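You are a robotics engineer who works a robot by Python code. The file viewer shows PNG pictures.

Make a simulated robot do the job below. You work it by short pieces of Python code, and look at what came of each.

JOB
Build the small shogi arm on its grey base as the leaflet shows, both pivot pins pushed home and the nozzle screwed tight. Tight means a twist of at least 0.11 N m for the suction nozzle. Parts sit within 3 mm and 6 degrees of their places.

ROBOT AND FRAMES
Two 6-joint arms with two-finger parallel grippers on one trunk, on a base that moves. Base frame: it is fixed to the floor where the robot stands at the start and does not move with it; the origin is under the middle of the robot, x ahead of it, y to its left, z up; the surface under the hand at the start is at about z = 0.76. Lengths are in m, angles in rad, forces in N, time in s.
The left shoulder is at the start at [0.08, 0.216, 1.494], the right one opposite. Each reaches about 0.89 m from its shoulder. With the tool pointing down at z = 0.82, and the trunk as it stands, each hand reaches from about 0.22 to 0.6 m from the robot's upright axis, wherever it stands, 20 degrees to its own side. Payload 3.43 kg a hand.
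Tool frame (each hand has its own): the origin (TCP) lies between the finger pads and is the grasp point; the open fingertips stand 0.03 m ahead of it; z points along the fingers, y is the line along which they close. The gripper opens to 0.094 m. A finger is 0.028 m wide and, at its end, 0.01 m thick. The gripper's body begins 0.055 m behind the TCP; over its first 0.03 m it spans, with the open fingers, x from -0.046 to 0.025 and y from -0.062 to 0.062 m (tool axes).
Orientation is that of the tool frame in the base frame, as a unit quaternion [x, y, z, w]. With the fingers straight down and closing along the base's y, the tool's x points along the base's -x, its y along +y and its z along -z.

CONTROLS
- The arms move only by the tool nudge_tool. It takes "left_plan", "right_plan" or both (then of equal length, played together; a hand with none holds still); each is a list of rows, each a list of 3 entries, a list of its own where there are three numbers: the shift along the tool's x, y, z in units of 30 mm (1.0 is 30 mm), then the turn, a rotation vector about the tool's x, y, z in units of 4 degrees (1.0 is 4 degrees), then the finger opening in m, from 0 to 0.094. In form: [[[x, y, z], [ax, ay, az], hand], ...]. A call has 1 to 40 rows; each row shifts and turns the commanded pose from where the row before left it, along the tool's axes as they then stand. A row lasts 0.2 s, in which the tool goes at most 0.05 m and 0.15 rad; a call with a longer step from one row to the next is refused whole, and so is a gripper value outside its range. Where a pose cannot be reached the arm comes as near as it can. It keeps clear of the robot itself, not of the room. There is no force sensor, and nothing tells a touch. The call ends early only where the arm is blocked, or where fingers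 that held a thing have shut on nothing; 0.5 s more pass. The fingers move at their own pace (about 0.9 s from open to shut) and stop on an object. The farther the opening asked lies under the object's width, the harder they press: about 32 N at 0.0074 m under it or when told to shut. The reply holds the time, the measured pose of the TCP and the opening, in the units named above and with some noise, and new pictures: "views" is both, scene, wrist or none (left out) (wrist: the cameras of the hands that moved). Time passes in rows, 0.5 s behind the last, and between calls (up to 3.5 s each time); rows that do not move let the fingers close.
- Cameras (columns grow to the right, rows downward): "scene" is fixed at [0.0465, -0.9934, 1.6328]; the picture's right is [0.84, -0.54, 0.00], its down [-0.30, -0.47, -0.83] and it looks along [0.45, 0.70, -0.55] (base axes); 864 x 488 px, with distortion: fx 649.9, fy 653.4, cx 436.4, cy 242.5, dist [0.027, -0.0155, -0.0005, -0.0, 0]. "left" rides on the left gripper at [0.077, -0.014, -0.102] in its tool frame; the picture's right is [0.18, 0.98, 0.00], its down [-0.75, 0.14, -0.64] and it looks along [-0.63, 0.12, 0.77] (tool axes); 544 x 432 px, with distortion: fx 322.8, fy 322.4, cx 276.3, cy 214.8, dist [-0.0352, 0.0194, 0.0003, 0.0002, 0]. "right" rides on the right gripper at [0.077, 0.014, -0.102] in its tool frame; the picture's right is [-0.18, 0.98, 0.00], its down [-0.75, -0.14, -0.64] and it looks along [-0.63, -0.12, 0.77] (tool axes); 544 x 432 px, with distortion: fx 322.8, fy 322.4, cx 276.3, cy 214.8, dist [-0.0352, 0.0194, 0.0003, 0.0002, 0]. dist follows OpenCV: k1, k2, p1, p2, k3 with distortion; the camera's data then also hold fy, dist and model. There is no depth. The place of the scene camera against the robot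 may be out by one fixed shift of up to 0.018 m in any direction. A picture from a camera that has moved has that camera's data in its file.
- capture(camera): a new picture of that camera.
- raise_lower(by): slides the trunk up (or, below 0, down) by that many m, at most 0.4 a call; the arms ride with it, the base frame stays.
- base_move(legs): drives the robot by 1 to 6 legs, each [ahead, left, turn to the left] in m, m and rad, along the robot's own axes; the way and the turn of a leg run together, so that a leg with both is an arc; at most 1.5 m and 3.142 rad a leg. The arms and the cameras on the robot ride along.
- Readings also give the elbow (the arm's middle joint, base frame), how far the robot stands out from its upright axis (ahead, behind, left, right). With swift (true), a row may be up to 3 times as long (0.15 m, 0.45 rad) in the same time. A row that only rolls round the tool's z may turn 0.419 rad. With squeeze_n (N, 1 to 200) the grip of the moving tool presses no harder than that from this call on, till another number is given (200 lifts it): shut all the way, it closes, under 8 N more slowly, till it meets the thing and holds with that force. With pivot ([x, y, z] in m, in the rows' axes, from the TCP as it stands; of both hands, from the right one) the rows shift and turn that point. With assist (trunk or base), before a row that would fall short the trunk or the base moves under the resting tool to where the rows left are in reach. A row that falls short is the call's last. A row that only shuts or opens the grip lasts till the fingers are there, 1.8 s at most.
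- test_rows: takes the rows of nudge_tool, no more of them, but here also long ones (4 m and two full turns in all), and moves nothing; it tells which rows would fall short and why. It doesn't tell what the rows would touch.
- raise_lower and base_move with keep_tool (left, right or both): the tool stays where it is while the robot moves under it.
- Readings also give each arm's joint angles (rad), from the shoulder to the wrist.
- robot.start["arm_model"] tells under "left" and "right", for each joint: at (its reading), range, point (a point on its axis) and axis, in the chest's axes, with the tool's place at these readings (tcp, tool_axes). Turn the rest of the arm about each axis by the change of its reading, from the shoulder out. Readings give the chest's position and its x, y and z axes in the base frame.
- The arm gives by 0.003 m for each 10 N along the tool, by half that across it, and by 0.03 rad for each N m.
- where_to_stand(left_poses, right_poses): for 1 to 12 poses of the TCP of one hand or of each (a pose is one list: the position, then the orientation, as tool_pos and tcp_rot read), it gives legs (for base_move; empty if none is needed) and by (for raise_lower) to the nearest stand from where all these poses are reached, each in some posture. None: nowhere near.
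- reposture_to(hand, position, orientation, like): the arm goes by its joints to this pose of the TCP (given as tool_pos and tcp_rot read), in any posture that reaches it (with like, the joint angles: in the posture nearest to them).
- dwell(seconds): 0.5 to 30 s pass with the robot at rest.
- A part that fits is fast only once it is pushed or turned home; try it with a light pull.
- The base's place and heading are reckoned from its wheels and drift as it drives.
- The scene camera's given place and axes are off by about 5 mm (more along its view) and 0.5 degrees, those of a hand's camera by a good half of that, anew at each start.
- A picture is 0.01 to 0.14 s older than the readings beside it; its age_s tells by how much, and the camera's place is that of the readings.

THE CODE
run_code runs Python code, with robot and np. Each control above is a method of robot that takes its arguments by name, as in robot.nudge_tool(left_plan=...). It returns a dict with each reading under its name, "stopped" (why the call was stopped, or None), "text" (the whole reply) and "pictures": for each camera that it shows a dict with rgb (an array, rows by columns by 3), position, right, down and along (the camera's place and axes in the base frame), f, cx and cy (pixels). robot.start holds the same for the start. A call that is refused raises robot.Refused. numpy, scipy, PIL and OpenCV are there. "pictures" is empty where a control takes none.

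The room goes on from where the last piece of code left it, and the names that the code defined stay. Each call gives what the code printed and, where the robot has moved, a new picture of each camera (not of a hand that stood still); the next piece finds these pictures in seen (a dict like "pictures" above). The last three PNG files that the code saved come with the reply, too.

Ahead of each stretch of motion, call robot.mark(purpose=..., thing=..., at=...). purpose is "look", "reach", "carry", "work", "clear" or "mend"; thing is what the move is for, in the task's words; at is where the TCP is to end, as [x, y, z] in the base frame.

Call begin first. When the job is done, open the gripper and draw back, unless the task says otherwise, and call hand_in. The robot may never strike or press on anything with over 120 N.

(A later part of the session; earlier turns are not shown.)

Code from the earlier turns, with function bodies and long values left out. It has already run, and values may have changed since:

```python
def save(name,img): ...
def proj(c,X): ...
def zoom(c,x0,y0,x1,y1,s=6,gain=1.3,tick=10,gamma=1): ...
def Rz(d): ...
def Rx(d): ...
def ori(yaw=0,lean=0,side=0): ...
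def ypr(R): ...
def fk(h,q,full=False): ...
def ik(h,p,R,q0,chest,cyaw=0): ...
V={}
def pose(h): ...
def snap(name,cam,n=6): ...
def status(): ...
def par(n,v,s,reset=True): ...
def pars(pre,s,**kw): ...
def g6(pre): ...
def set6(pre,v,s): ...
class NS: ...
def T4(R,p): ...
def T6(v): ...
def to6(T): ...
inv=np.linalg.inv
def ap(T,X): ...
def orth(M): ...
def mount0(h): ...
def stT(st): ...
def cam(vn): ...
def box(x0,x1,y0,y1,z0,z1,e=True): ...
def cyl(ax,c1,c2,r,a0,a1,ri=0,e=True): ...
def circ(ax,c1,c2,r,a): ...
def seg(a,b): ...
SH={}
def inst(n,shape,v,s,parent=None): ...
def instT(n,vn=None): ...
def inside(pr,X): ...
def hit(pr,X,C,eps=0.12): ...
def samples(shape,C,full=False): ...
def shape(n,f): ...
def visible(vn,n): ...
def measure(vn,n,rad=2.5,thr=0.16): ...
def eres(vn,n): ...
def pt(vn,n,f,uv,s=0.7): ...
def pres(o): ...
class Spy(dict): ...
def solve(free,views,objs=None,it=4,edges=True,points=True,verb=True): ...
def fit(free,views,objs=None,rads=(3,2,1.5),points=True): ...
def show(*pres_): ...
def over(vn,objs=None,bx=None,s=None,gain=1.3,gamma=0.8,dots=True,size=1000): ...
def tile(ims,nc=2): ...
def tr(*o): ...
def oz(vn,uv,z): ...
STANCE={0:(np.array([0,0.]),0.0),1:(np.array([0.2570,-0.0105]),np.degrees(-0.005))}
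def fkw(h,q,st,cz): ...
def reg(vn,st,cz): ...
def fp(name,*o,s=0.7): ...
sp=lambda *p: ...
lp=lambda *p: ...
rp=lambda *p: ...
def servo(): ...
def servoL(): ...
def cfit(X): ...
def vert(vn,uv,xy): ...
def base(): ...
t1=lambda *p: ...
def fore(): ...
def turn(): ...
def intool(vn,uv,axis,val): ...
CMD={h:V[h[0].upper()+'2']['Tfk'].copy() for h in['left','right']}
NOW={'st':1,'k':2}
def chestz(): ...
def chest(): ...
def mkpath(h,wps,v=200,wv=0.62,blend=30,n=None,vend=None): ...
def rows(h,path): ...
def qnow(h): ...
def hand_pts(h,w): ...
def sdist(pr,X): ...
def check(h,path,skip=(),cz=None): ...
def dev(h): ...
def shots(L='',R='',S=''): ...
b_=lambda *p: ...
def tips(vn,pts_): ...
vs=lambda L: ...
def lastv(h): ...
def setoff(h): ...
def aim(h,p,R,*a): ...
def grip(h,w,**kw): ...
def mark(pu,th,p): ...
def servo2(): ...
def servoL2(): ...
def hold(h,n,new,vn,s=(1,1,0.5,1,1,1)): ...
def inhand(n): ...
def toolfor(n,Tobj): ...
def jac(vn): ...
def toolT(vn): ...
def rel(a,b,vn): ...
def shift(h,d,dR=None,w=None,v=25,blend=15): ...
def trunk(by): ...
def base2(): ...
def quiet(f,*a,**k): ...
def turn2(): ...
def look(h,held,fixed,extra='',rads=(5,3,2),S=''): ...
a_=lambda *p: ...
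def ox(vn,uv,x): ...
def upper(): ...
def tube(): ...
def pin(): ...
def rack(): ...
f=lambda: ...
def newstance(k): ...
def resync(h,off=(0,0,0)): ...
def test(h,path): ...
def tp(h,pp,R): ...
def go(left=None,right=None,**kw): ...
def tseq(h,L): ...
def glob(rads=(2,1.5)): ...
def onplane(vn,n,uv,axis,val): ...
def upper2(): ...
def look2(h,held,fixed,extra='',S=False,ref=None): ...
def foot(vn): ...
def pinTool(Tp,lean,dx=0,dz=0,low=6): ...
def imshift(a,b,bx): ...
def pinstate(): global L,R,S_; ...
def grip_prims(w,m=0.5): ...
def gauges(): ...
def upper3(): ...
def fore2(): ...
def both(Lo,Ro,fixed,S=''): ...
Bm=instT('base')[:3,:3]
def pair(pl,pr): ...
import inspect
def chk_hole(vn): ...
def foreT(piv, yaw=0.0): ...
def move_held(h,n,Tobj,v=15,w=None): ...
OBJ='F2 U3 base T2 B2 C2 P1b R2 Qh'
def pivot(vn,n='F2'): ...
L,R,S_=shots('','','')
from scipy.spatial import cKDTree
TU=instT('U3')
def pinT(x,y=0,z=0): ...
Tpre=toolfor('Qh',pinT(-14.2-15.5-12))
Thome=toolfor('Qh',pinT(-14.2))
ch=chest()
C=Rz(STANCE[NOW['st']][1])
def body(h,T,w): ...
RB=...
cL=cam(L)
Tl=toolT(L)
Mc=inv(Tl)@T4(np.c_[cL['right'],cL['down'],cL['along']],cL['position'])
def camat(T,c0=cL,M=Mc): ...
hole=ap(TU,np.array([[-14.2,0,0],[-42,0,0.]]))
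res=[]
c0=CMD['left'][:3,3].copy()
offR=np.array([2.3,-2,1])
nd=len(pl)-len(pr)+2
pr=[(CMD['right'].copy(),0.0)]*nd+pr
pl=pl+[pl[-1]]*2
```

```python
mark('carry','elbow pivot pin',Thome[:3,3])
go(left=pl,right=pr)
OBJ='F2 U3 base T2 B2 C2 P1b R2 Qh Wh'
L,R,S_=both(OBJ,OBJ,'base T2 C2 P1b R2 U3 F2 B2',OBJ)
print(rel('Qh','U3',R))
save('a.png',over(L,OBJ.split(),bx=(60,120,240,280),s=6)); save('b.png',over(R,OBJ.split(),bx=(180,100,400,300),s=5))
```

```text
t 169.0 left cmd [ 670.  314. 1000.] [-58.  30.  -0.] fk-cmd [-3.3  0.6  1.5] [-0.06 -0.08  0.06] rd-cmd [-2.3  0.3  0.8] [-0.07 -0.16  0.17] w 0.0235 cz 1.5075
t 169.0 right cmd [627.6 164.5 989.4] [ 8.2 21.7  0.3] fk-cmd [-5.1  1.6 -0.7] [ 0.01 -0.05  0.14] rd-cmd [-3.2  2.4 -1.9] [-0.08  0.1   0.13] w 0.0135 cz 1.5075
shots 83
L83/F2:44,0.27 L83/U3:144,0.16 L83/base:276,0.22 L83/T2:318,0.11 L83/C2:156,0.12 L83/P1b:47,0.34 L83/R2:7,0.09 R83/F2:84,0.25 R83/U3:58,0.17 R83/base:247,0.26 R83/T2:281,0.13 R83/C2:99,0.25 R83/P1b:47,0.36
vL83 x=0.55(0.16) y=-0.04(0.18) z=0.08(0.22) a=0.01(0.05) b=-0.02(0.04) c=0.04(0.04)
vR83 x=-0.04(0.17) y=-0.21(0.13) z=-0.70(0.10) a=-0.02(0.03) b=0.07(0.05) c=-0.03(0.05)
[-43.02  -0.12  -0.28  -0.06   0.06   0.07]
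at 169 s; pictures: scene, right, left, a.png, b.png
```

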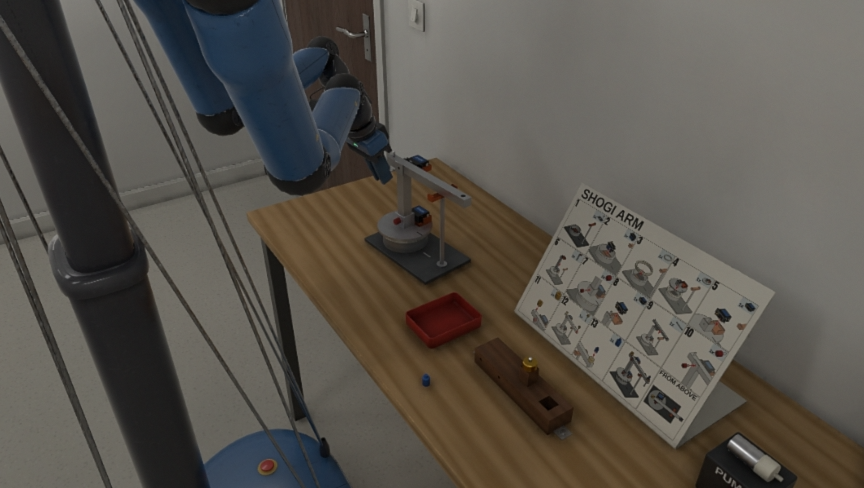

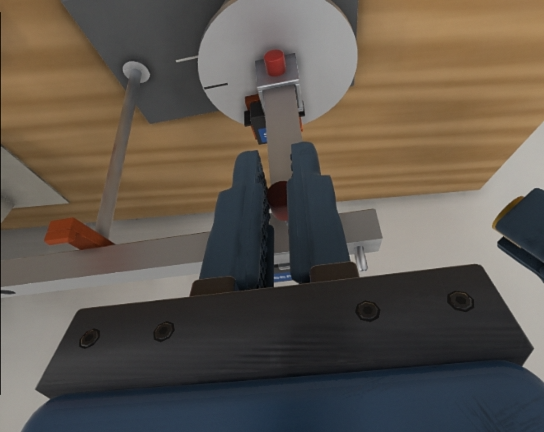

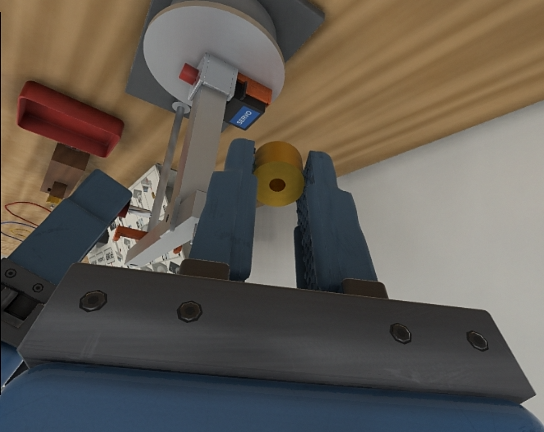

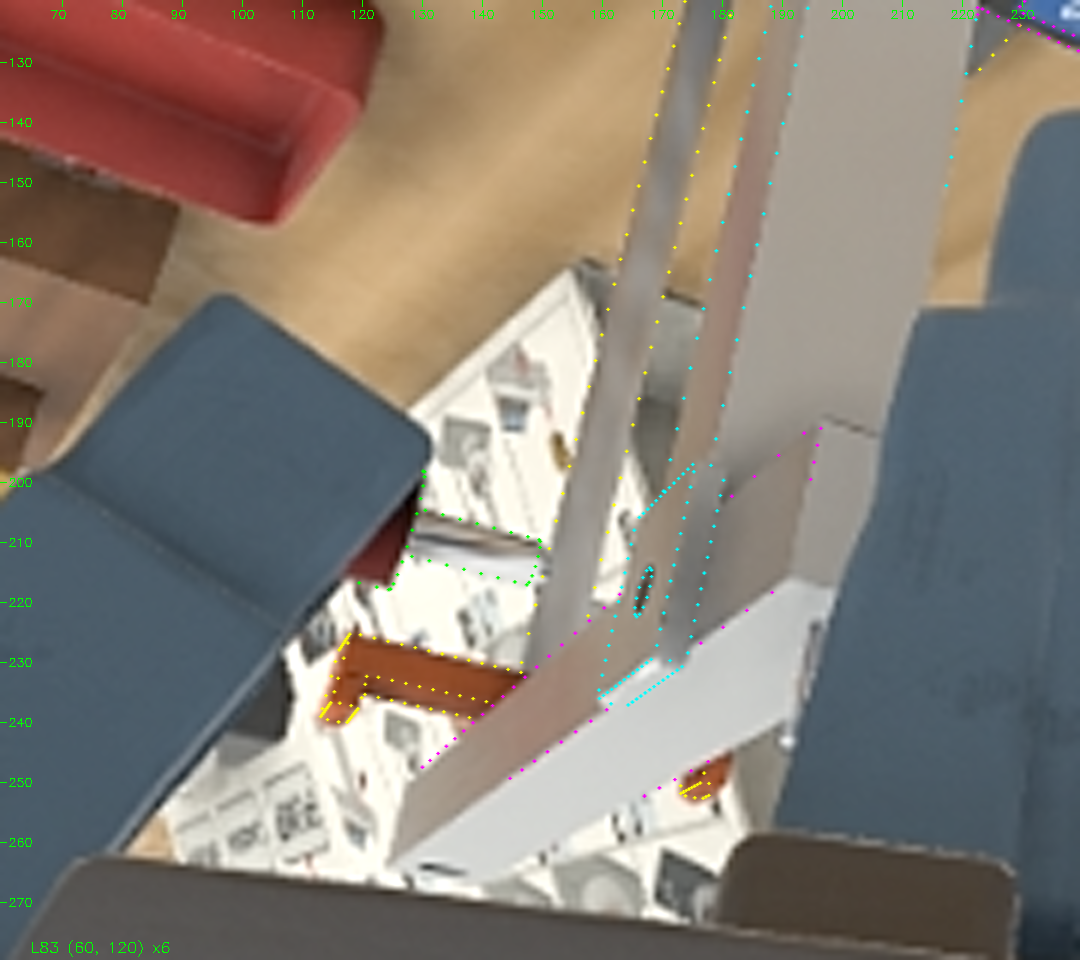

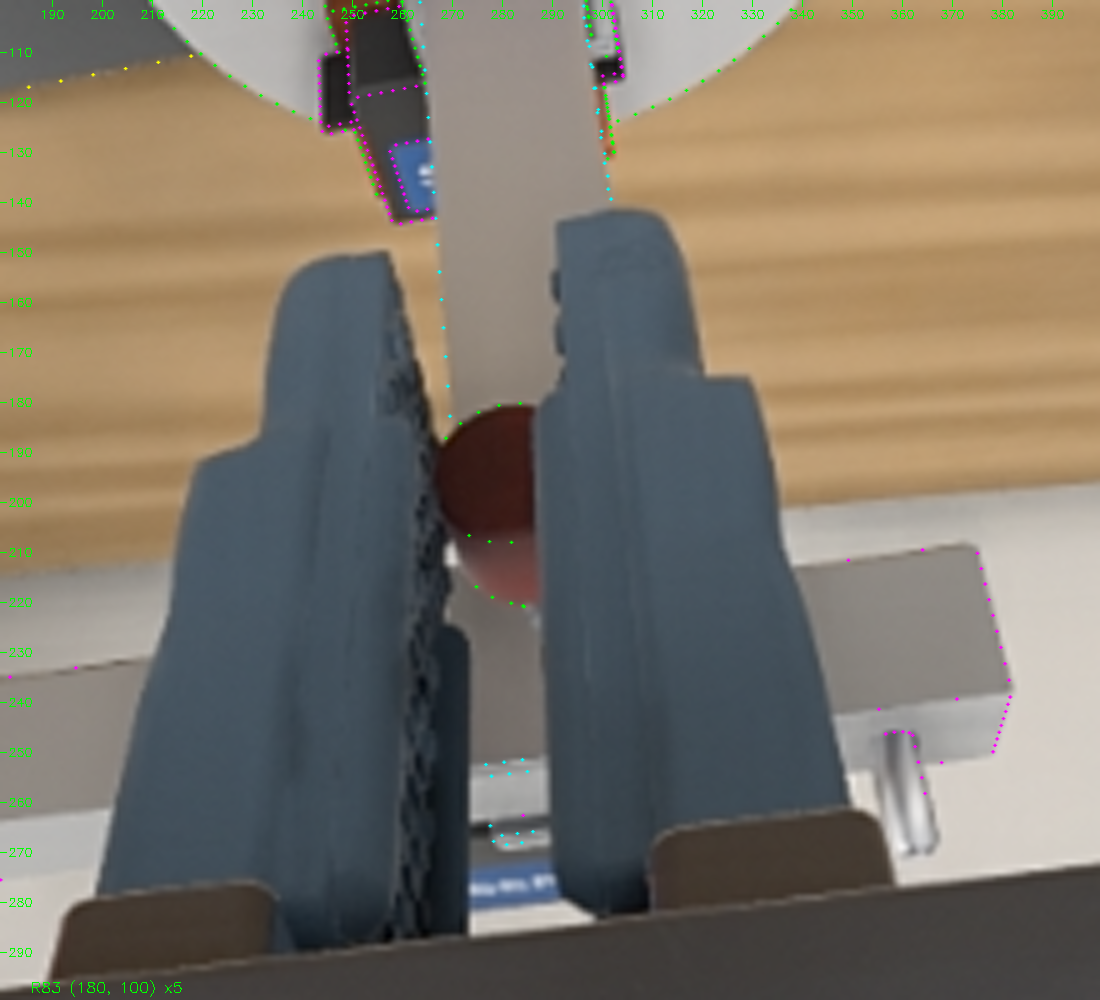

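```python
FIX='base T2 C2 P1b R2'
def pin2state(new=True,pic=True):
    global L,R,S_
    if new: L,R,S_=quiet(both,OBJ,OBJ,FIX,OBJ)
    quiet(fit,['UF.a','UF.b']+vs([L,R]),[L,R],(FIX+' U3').split(),rads=(4,2,1.5))
    print(R,'pin rel U3',rel('Qh','U3',R),'U3 rel base',rel('U3','base',R),'true-cmd',(toolT(R)-CMD['right'])[:3,3].round(1),'pin in hand px',imshift('R83',R,(268,175,286,224)))
    if pic: save('a.png',tile([over(L,['Qh','U3'],bx=(115,185,195,245),s=12),zoom(cam(L),115,185,195,245,12)],1))
pin2state(False)
print([v for v in V if 'Qh' in V[v].get('objs',[])])
```

```text
R83 pin rel U3 [-43.1   -0.26  -0.29   0.03   0.04   0.06] U3 rel base [  0.76   0.16 211.66   0.02   0.41  -0.02] true-cmd [-3.7  1.9 -1.3] pin in hand px [-0. -0.]
['R71', 'R72', 'L73', 'R73', 'S73', 'L74', 'R74', 'S74', 'L75', 'R75', 'S75', 'L76', 'R76', 'S76', 'L77', 'R77', 'S77', 'L78', 'R78', 'S78', 'L79', 'R79', 'S79', 'R80', 'S80', 'R82', 'L83', 'R83', 'S83']
at 169 s; pictures: a.png
```

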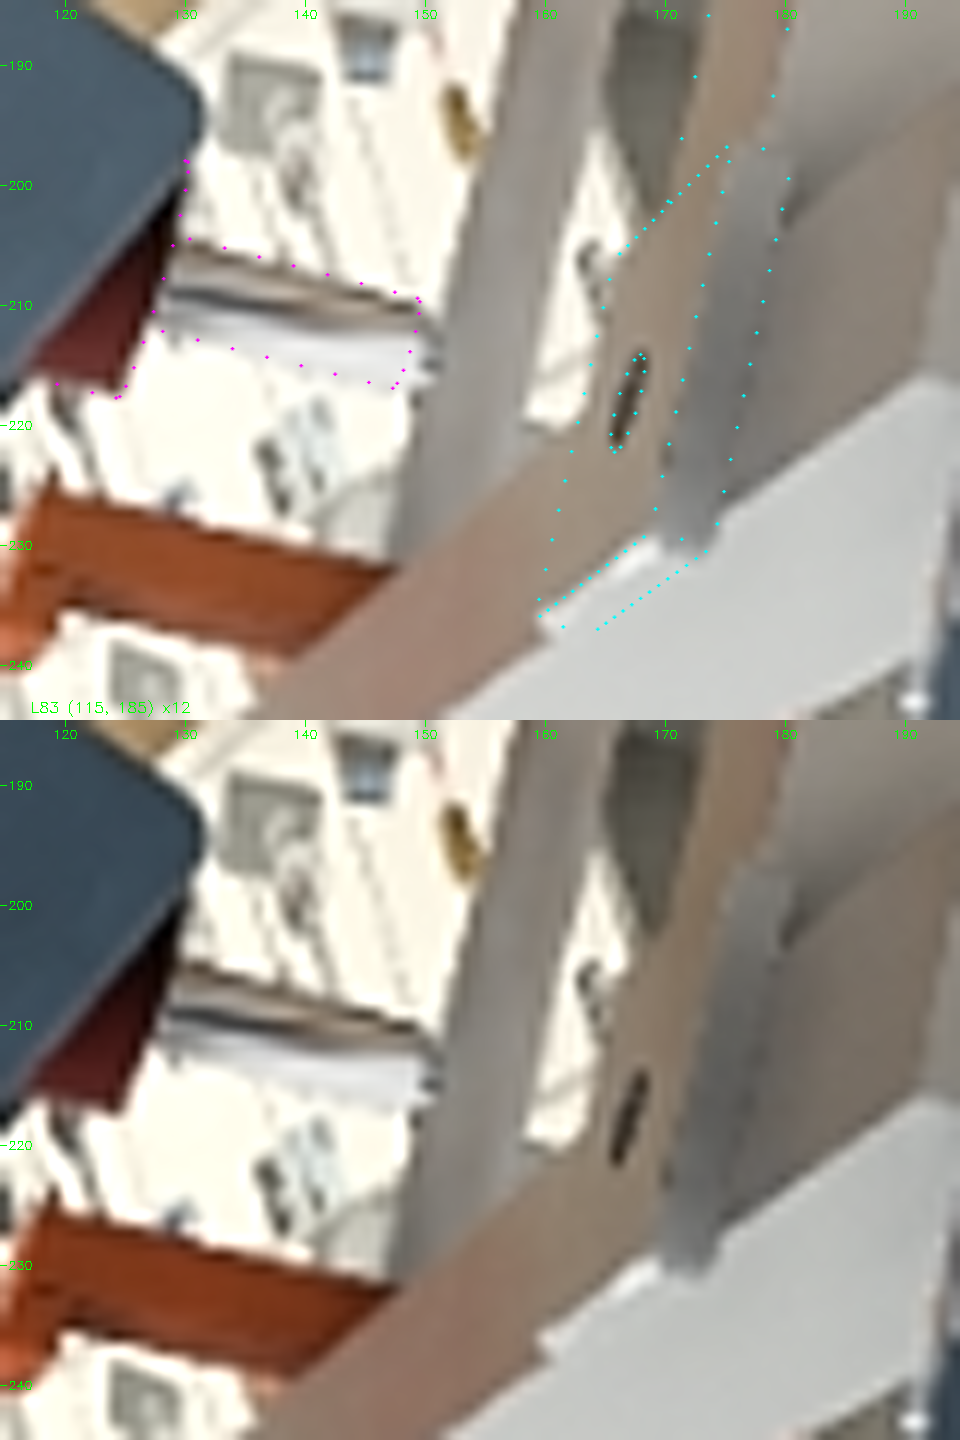

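```python
Um=instT('U3')[:3,:3]
mark('work','elbow pivot pin',Thome[:3,3])
go(right=shift('right',Um@np.array([10.6,0.25,0.25]),v=25))
pin2state()
```

```text
t 169.9 right cmd [638.  166.2 989.6] [ 8.2 21.7  0.3] fk-cmd [-4.8  1.4 -1.2] [0.02 0.1  0.13] rd-cmd [-1.9  2.2 -2.7] [0.03 0.1  0.15] w 0.0134 cz 1.5075
R84 pin rel U3 [-32.03  -0.22   0.15   0.1    0.14   0.09] U3 rel base [  0.7    0.23 211.66  -0.     0.38  -0.02] true-cmd [-3.2  1.7 -1. ] pin in hand px [0.02 0.04]
at 170 s; pictures: scene, right, a.png
```

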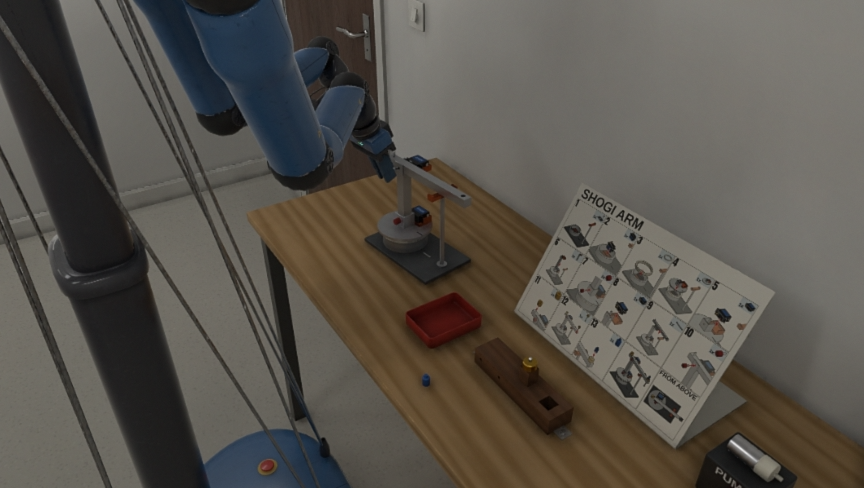

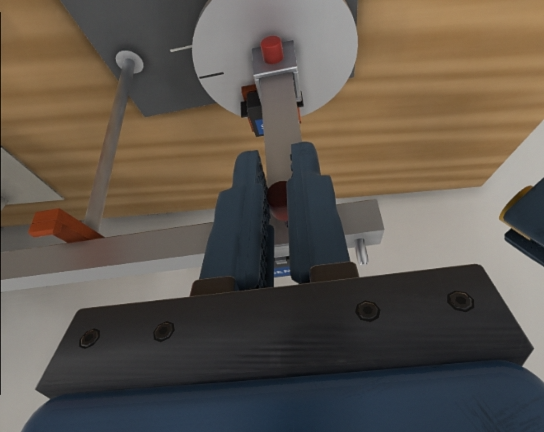

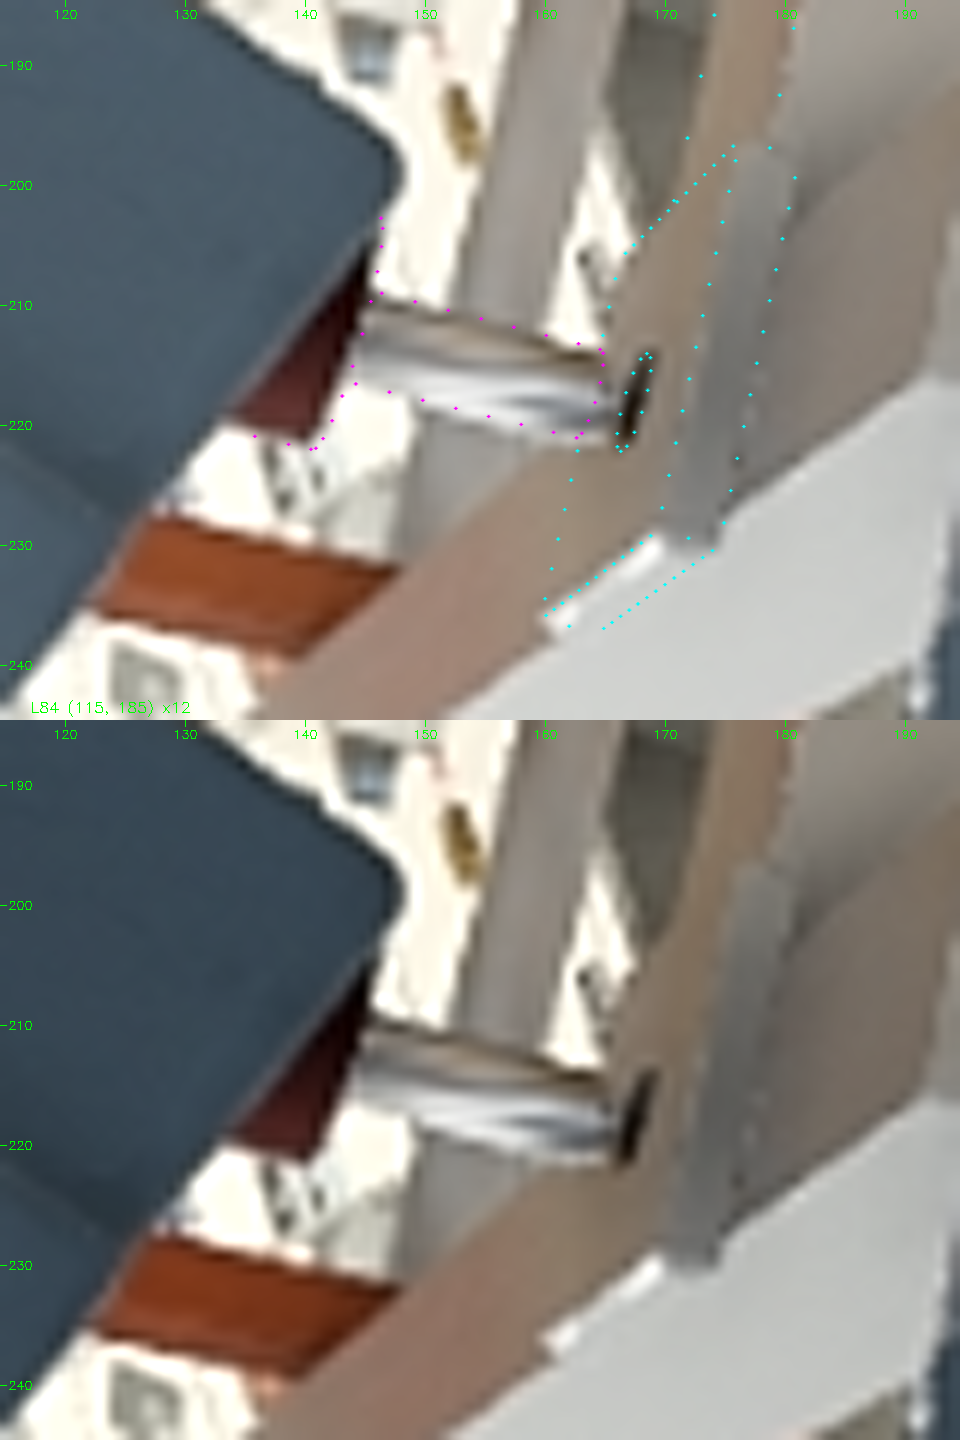

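```python
go(right=shift('right',Um@np.array([4.5,0.25,-0.3]),v=12))
pin2state()
```

```text
t 170.8 right cmd [642.4 167.1 989.3] [ 8.2 21.7  0.3] fk-cmd [-5.2  1.4 -0.6] [-0.1   0.12  0.29] rd-cmd [-2.8  1.8 -1.7] [-0.09  0.21  0.13] w 0.0135 cz 1.5075
R85 pin rel U3 [-29.96   0.13   0.09   0.11  -0.77   0.18] U3 rel base [  2.97   0.37 211.63  -0.06   1.33  -0.02] true-cmd [-3.4  2.  -0.3] pin in hand px [0.06 0.  ]
at 171 s; pictures: scene, right, a.png
```

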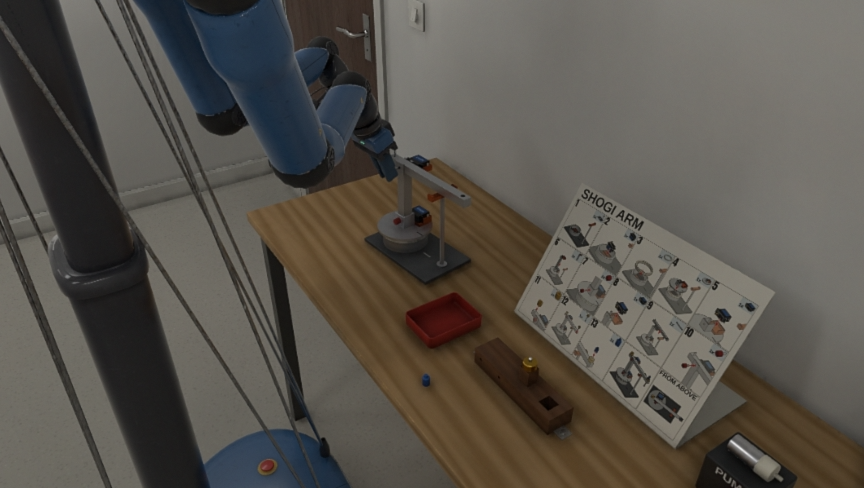

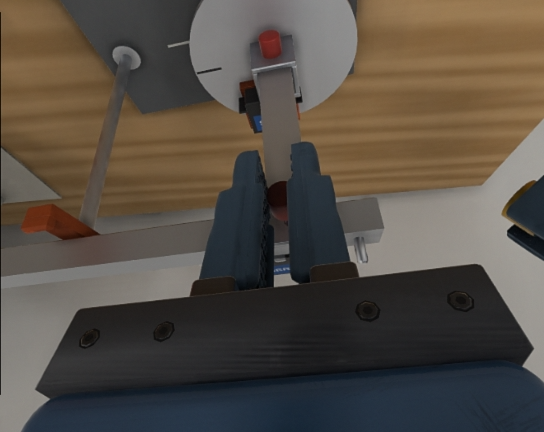

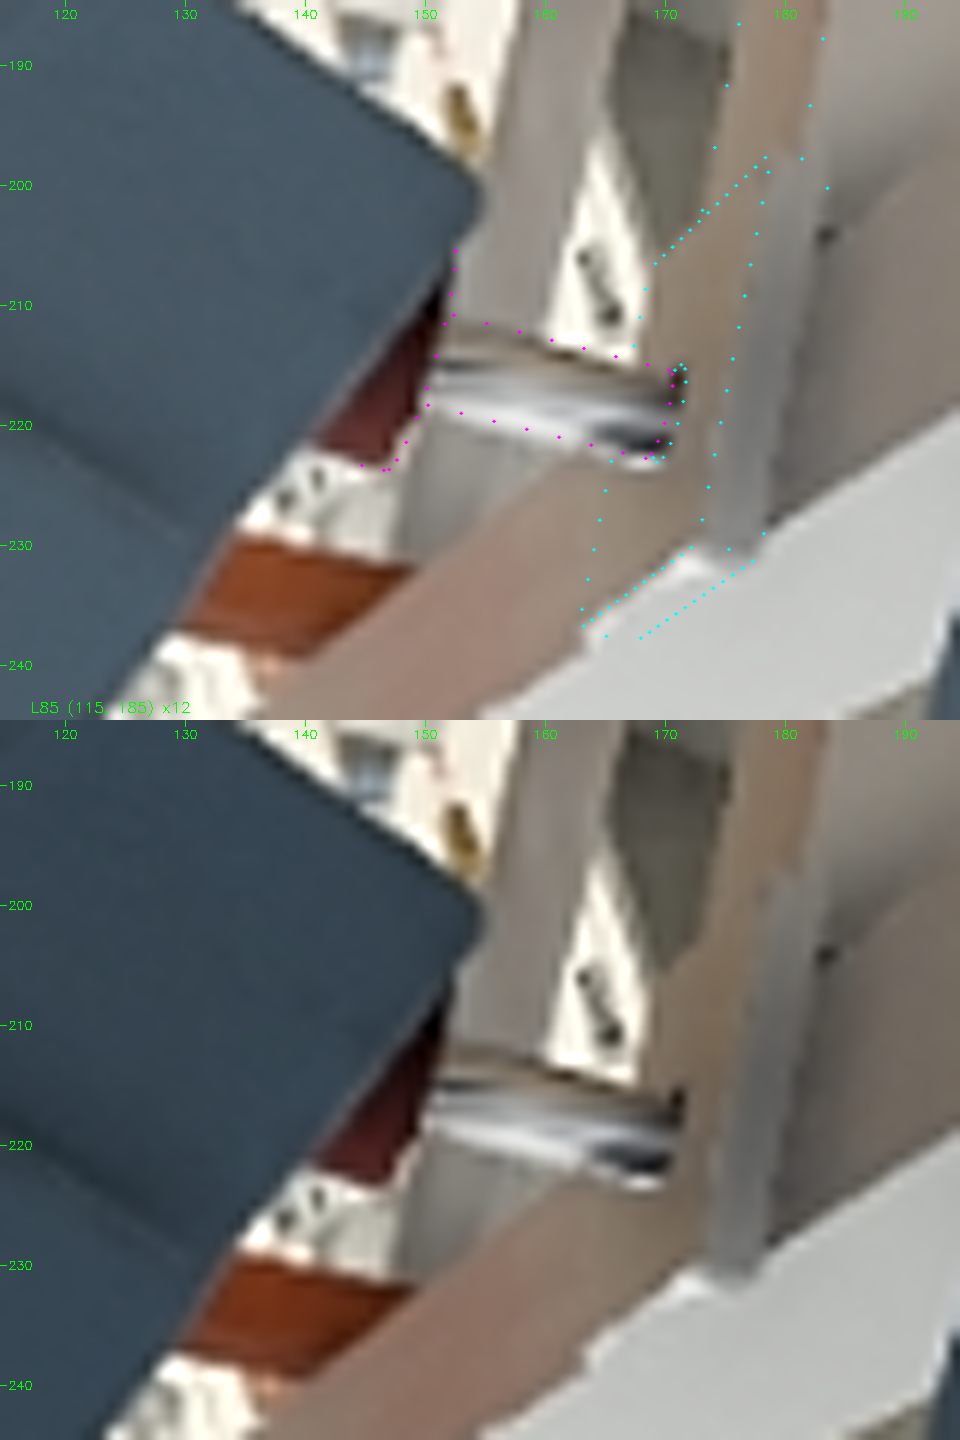

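```python
go(right=shift('right',Um@np.array([-0.2,0,-0.8]),v=10,blend=5))
pin2state()
```

```text
t 171.1 right cmd [642.2 167.1 988.5] [ 8.2 21.7  0.3] fk-cmd [-4.5  1.7  0.2] [-0.03  0.05  0.15] rd-cmd [-2.4  1.9 -1.2] [-0.07  0.21  0.02] w 0.0135 cz 1.5075
R86 pin rel U3 [-29.61   0.18  -0.17   0.12  -0.8    0.09] U3 rel base [  2.89   0.34 211.63  -0.05   1.29  -0.02] true-cmd [-2.9  2.1  0.2] pin in hand px [0.03 0.02]
at 171 s; pictures: scene, a.png
```

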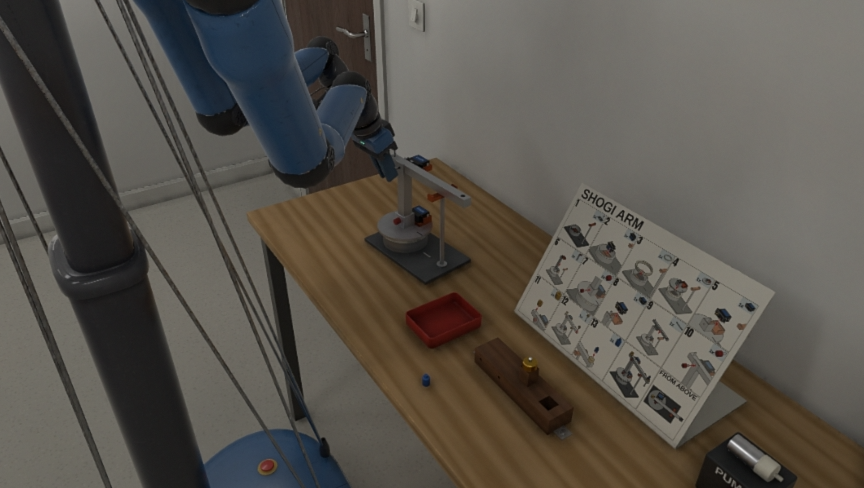

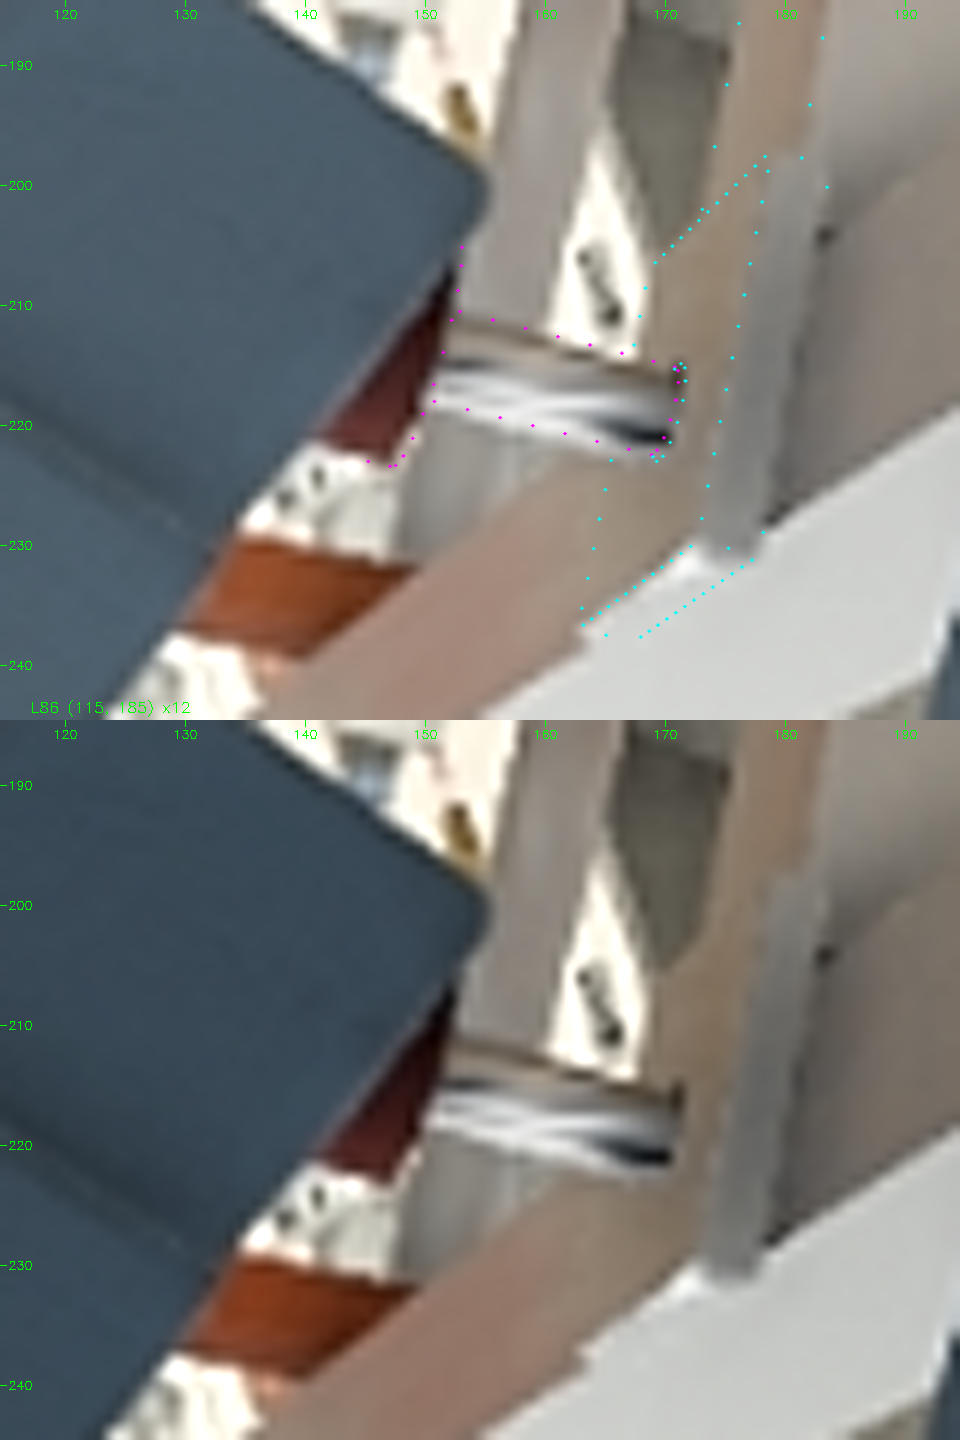

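```python
Um=instT('U3')[:3,:3]
go(right=shift('right',Um@np.array([3.0,0,0.0]),v=10))
pin2state()
```

```text
t 172.0 right cmd [645.2 167.5 988.4] [ 8.2 21.7  0.3] fk-cmd [-5.4  2.2  0.1] [-0.02  0.02  0.16] rd-cmd [-4.3  0.8 -1.2] [-0.07  0.21  0.02] w 0.0134 cz 1.5075
R87 pin rel U3 [-27.18   0.16  -0.43   0.15  -0.71   0.09] U3 rel base [  2.65   0.47 211.63  -0.11   1.19  -0.02] true-cmd [-3.8  2.1 -0.1] pin in hand px [ 0.61 -0.18]
at 172 s; pictures: scene, a.png
```

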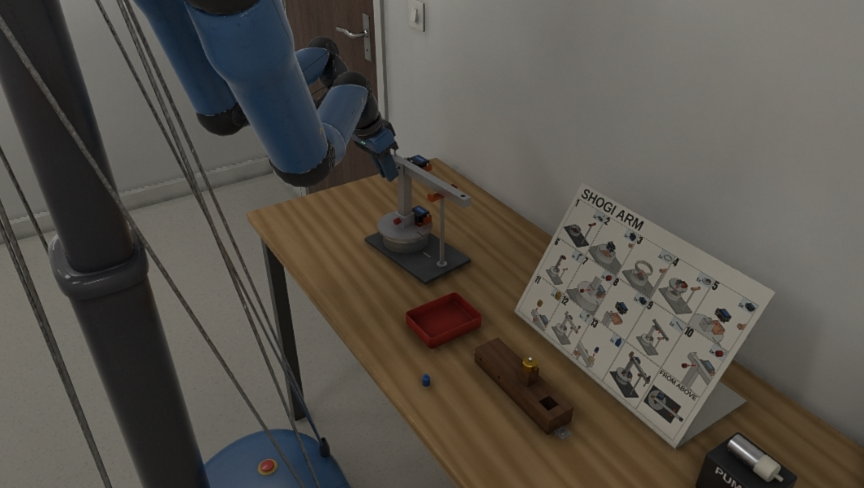

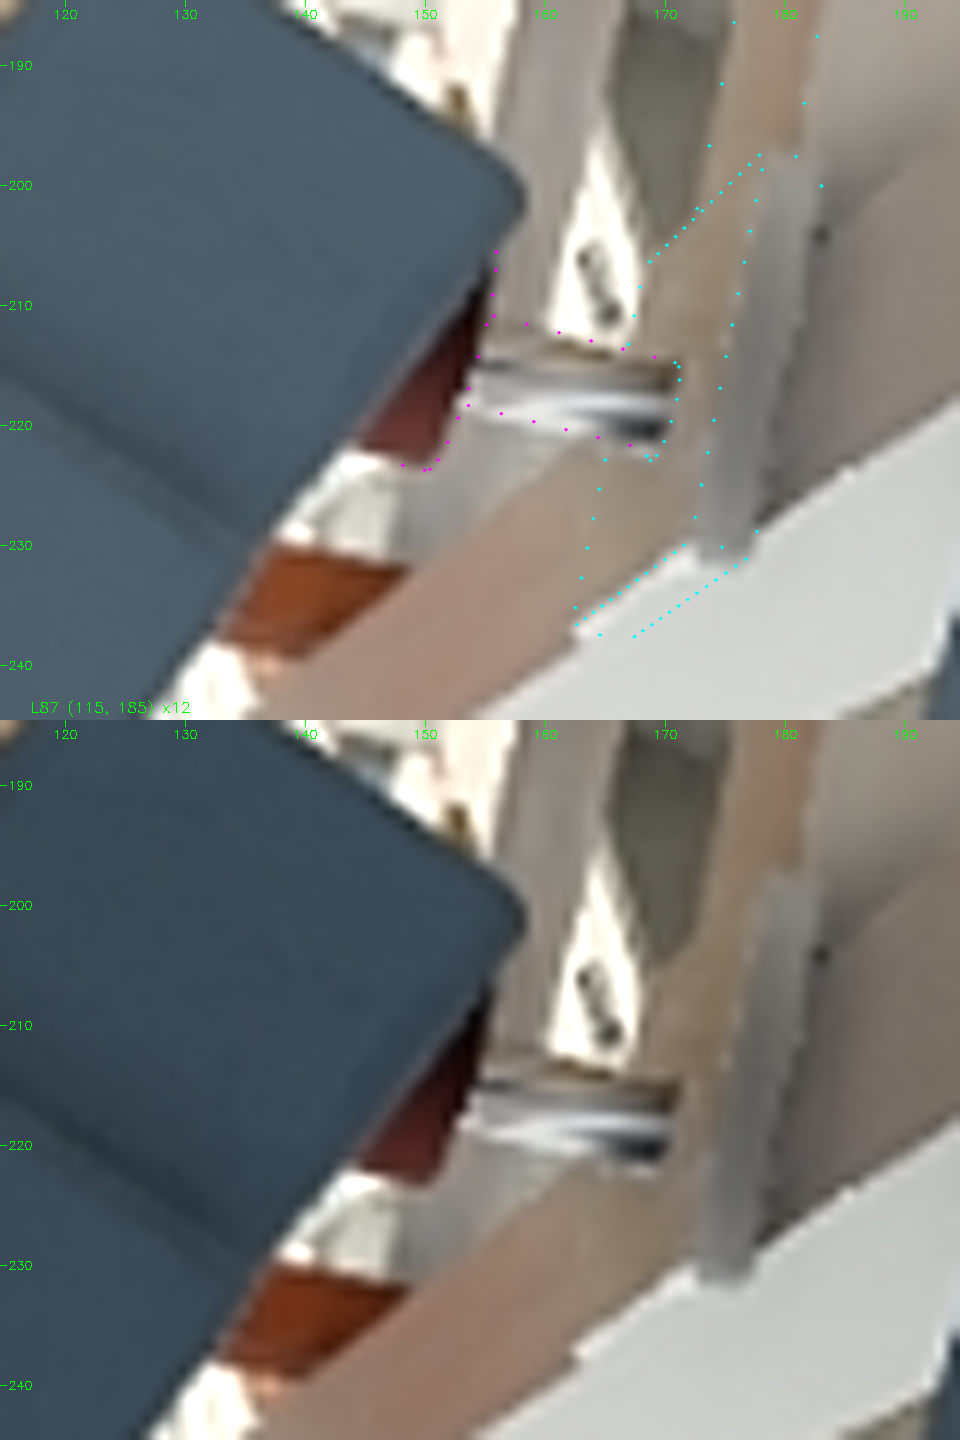

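```python
go(right=shift('right',Um@np.array([3.5,0,0.0]),v=10))
pin2state()
quiet(fit,['F2'],[L,R,S_],['F2'],rads=(4,2,1.5)); show('F2'); print(pivot(L))
```

```text
t 172.8 right cmd [648.7 168.  988.3] [ 8.2 21.7  0.3] fk-cmd [-4.6  1.1 -0.9] [-0.06  0.01  0.16] rd-cmd [-2.6  1.1 -2.1] [-0.07  0.21  0.02] w 0.0134 cz 1.5075
R88 pin rel U3 [-22.75  -0.11  -0.9    0.1   -0.7    0.08] U3 rel base [  2.55   0.33 211.64  -0.05   1.15  -0.02] true-cmd [-2.9  1.8 -0.6] pin in hand px [ 0.84 -0.22]
F2 x=2.59(0.48) y=2.51(0.14) z=202.11(0.27) a=0.02(0.12) b=0.03(0.19) c=-0.90(0.22)
[ 0.2   0.35 -9.53]
at 173 s; pictures: scene, right, a.png
```

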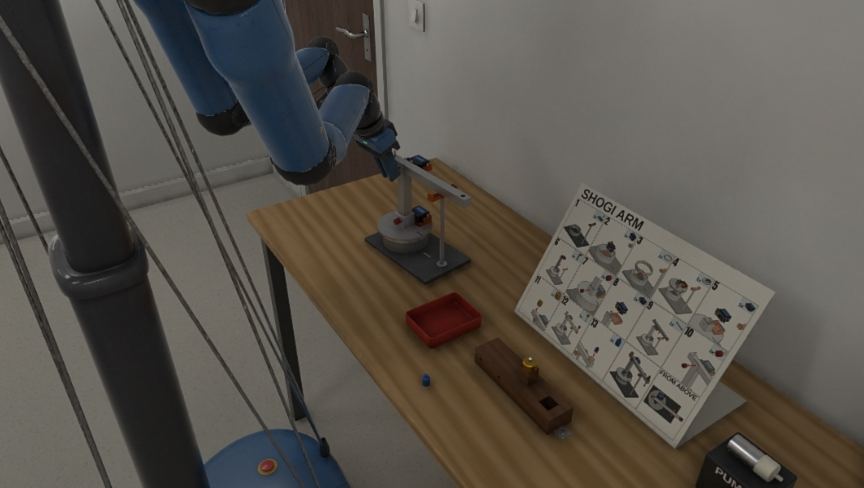

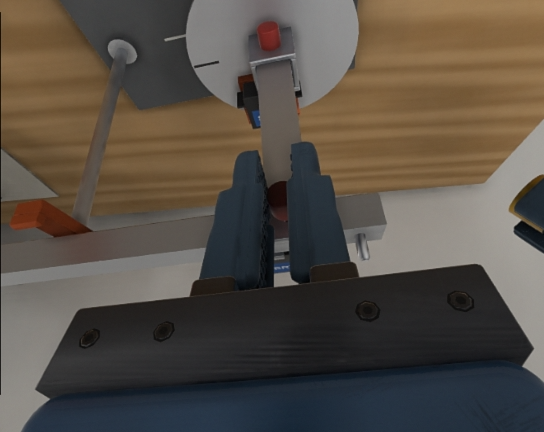

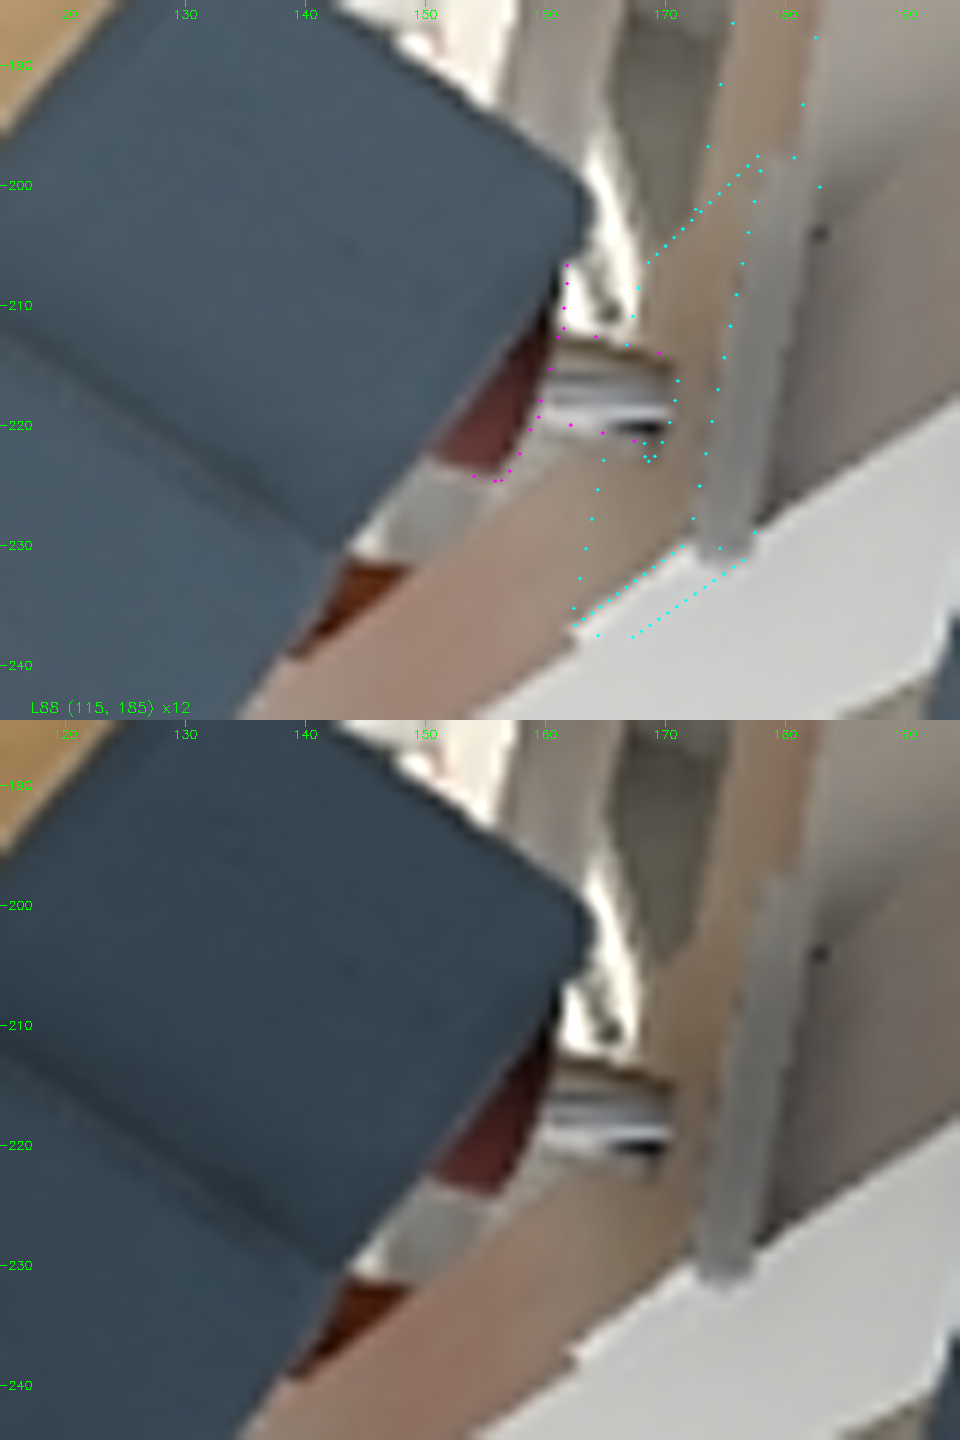

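```python
go(right=shift('right',Um@np.array([8.2,0,0.55]),v=12))
pin2state()
quiet(fit,['F2'],[L,R,S_],['F2'],rads=(4,2,1.5)); show('F2'); print(pivot(L))
```

```text
t 174.0 right cmd [656.8 169.2 988.7] [ 8.2 21.7  0.3] fk-cmd [-4.2  1.9 -0.9] [0.   0.09 0.11] rd-cmd [-3.   0.9 -1.1] [-0.07  0.21  0.02] w 0.0134 cz 1.5075
R89 pin rel U3 [-14.48   0.02  -0.68   0.18  -0.76   0.07] U3 rel base [  2.84   0.41 211.63  -0.08   1.27  -0.02] true-cmd [-2.6  2.  -0.9] pin in hand px [ 1.46 -0.36]
F2 x=3.08(0.55) y=2.52(0.15) z=201.97(0.30) a=-0.04(0.12) b=0.04(0.19) c=-1.04(0.23)
[ 0.42  0.29 -9.65]
at 174 s; pictures: scene, right, a.png
```

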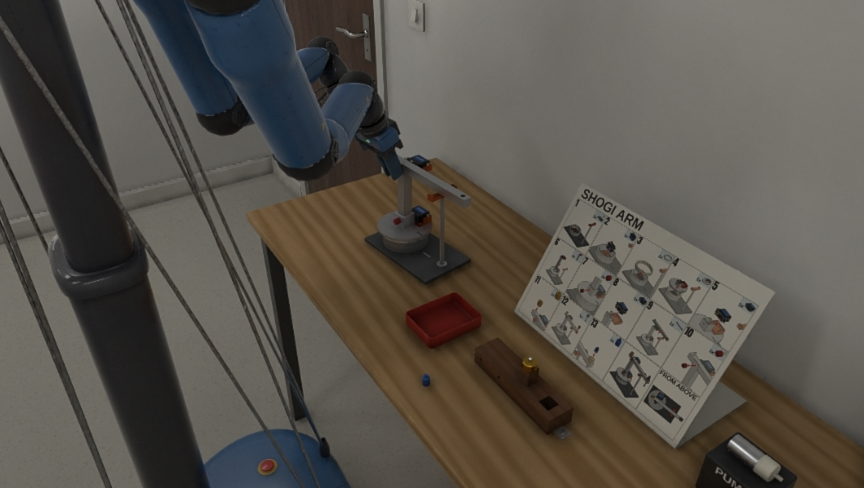

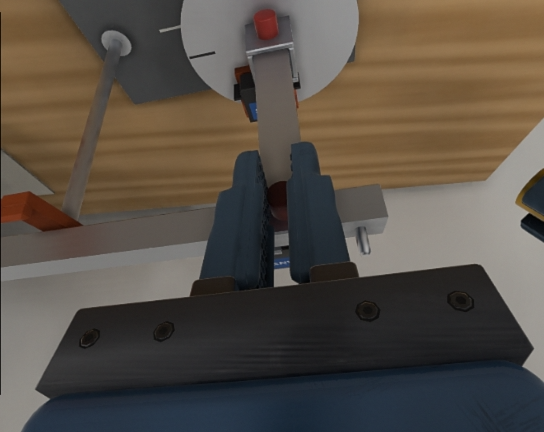

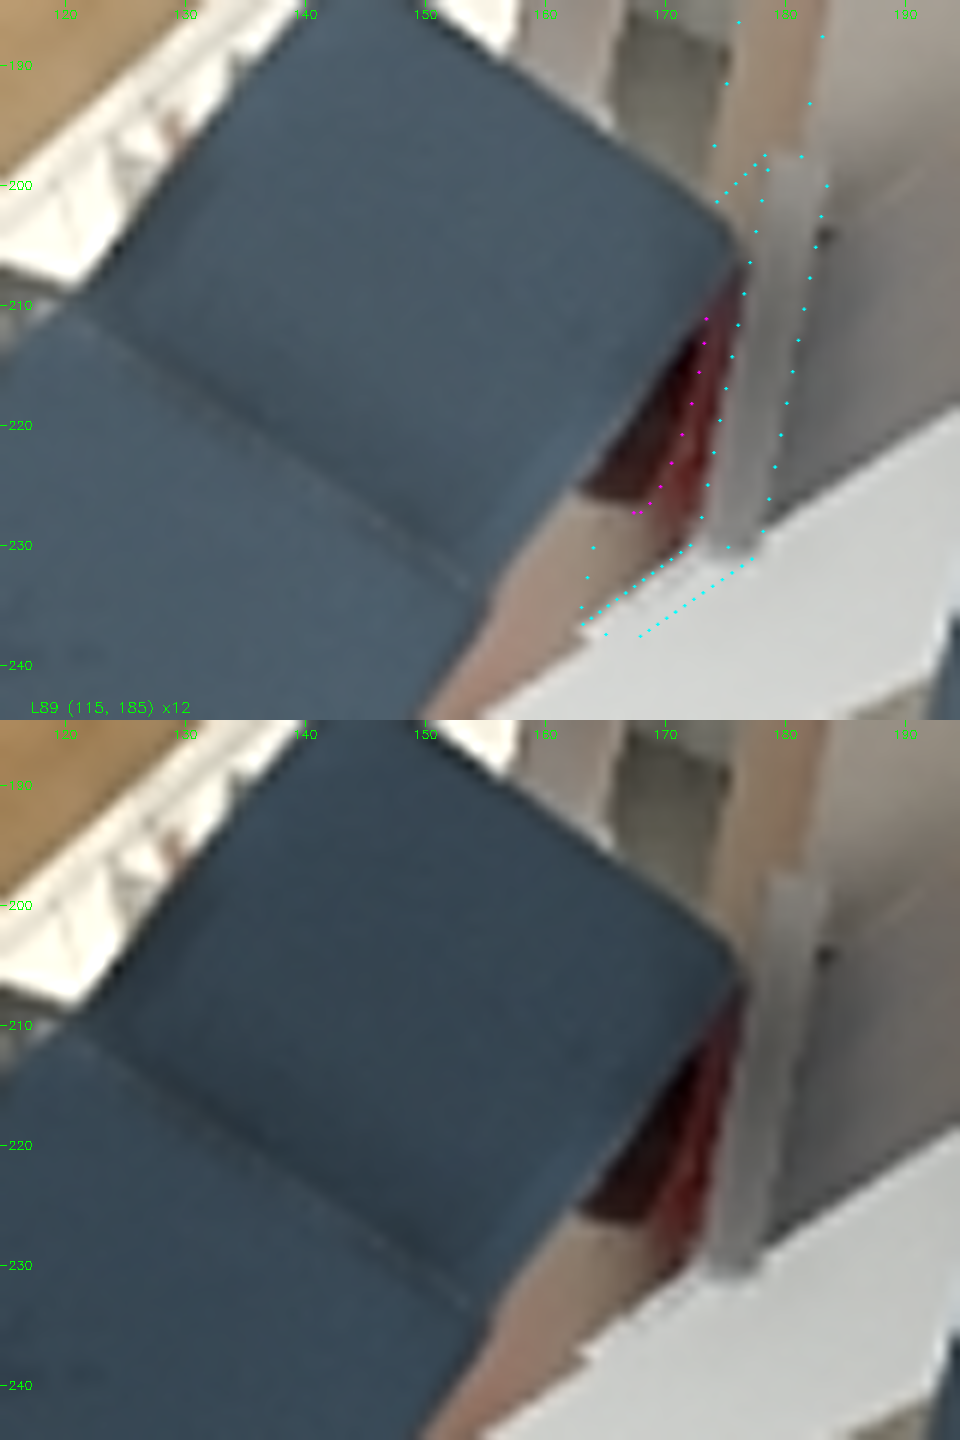

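```python
go(right=shift('right',Um@np.array([1.0,0,0.1]),v=8,blend=5))
pin2state()
```

```text
t 174.4 right cmd [657.8 169.3 988.8] [ 8.2 21.7  0.3] fk-cmd [-4.9  2.  -1. ] [-0.04  0.13  0.11] rd-cmd [-3.8  1.  -1.2] [-0.07  0.21  0.02] w 0.0134 cz 1.5075
R90 pin rel U3 [-14.45   0.15  -0.68   0.16  -0.81   0.06] U3 rel base [  3.03   0.48 211.63  -0.11   1.35  -0.02] true-cmd [-3.4  2.1 -0.9] pin in hand px [ 1.42 -0.37]
at 174 s; pictures: scene, a.png
```

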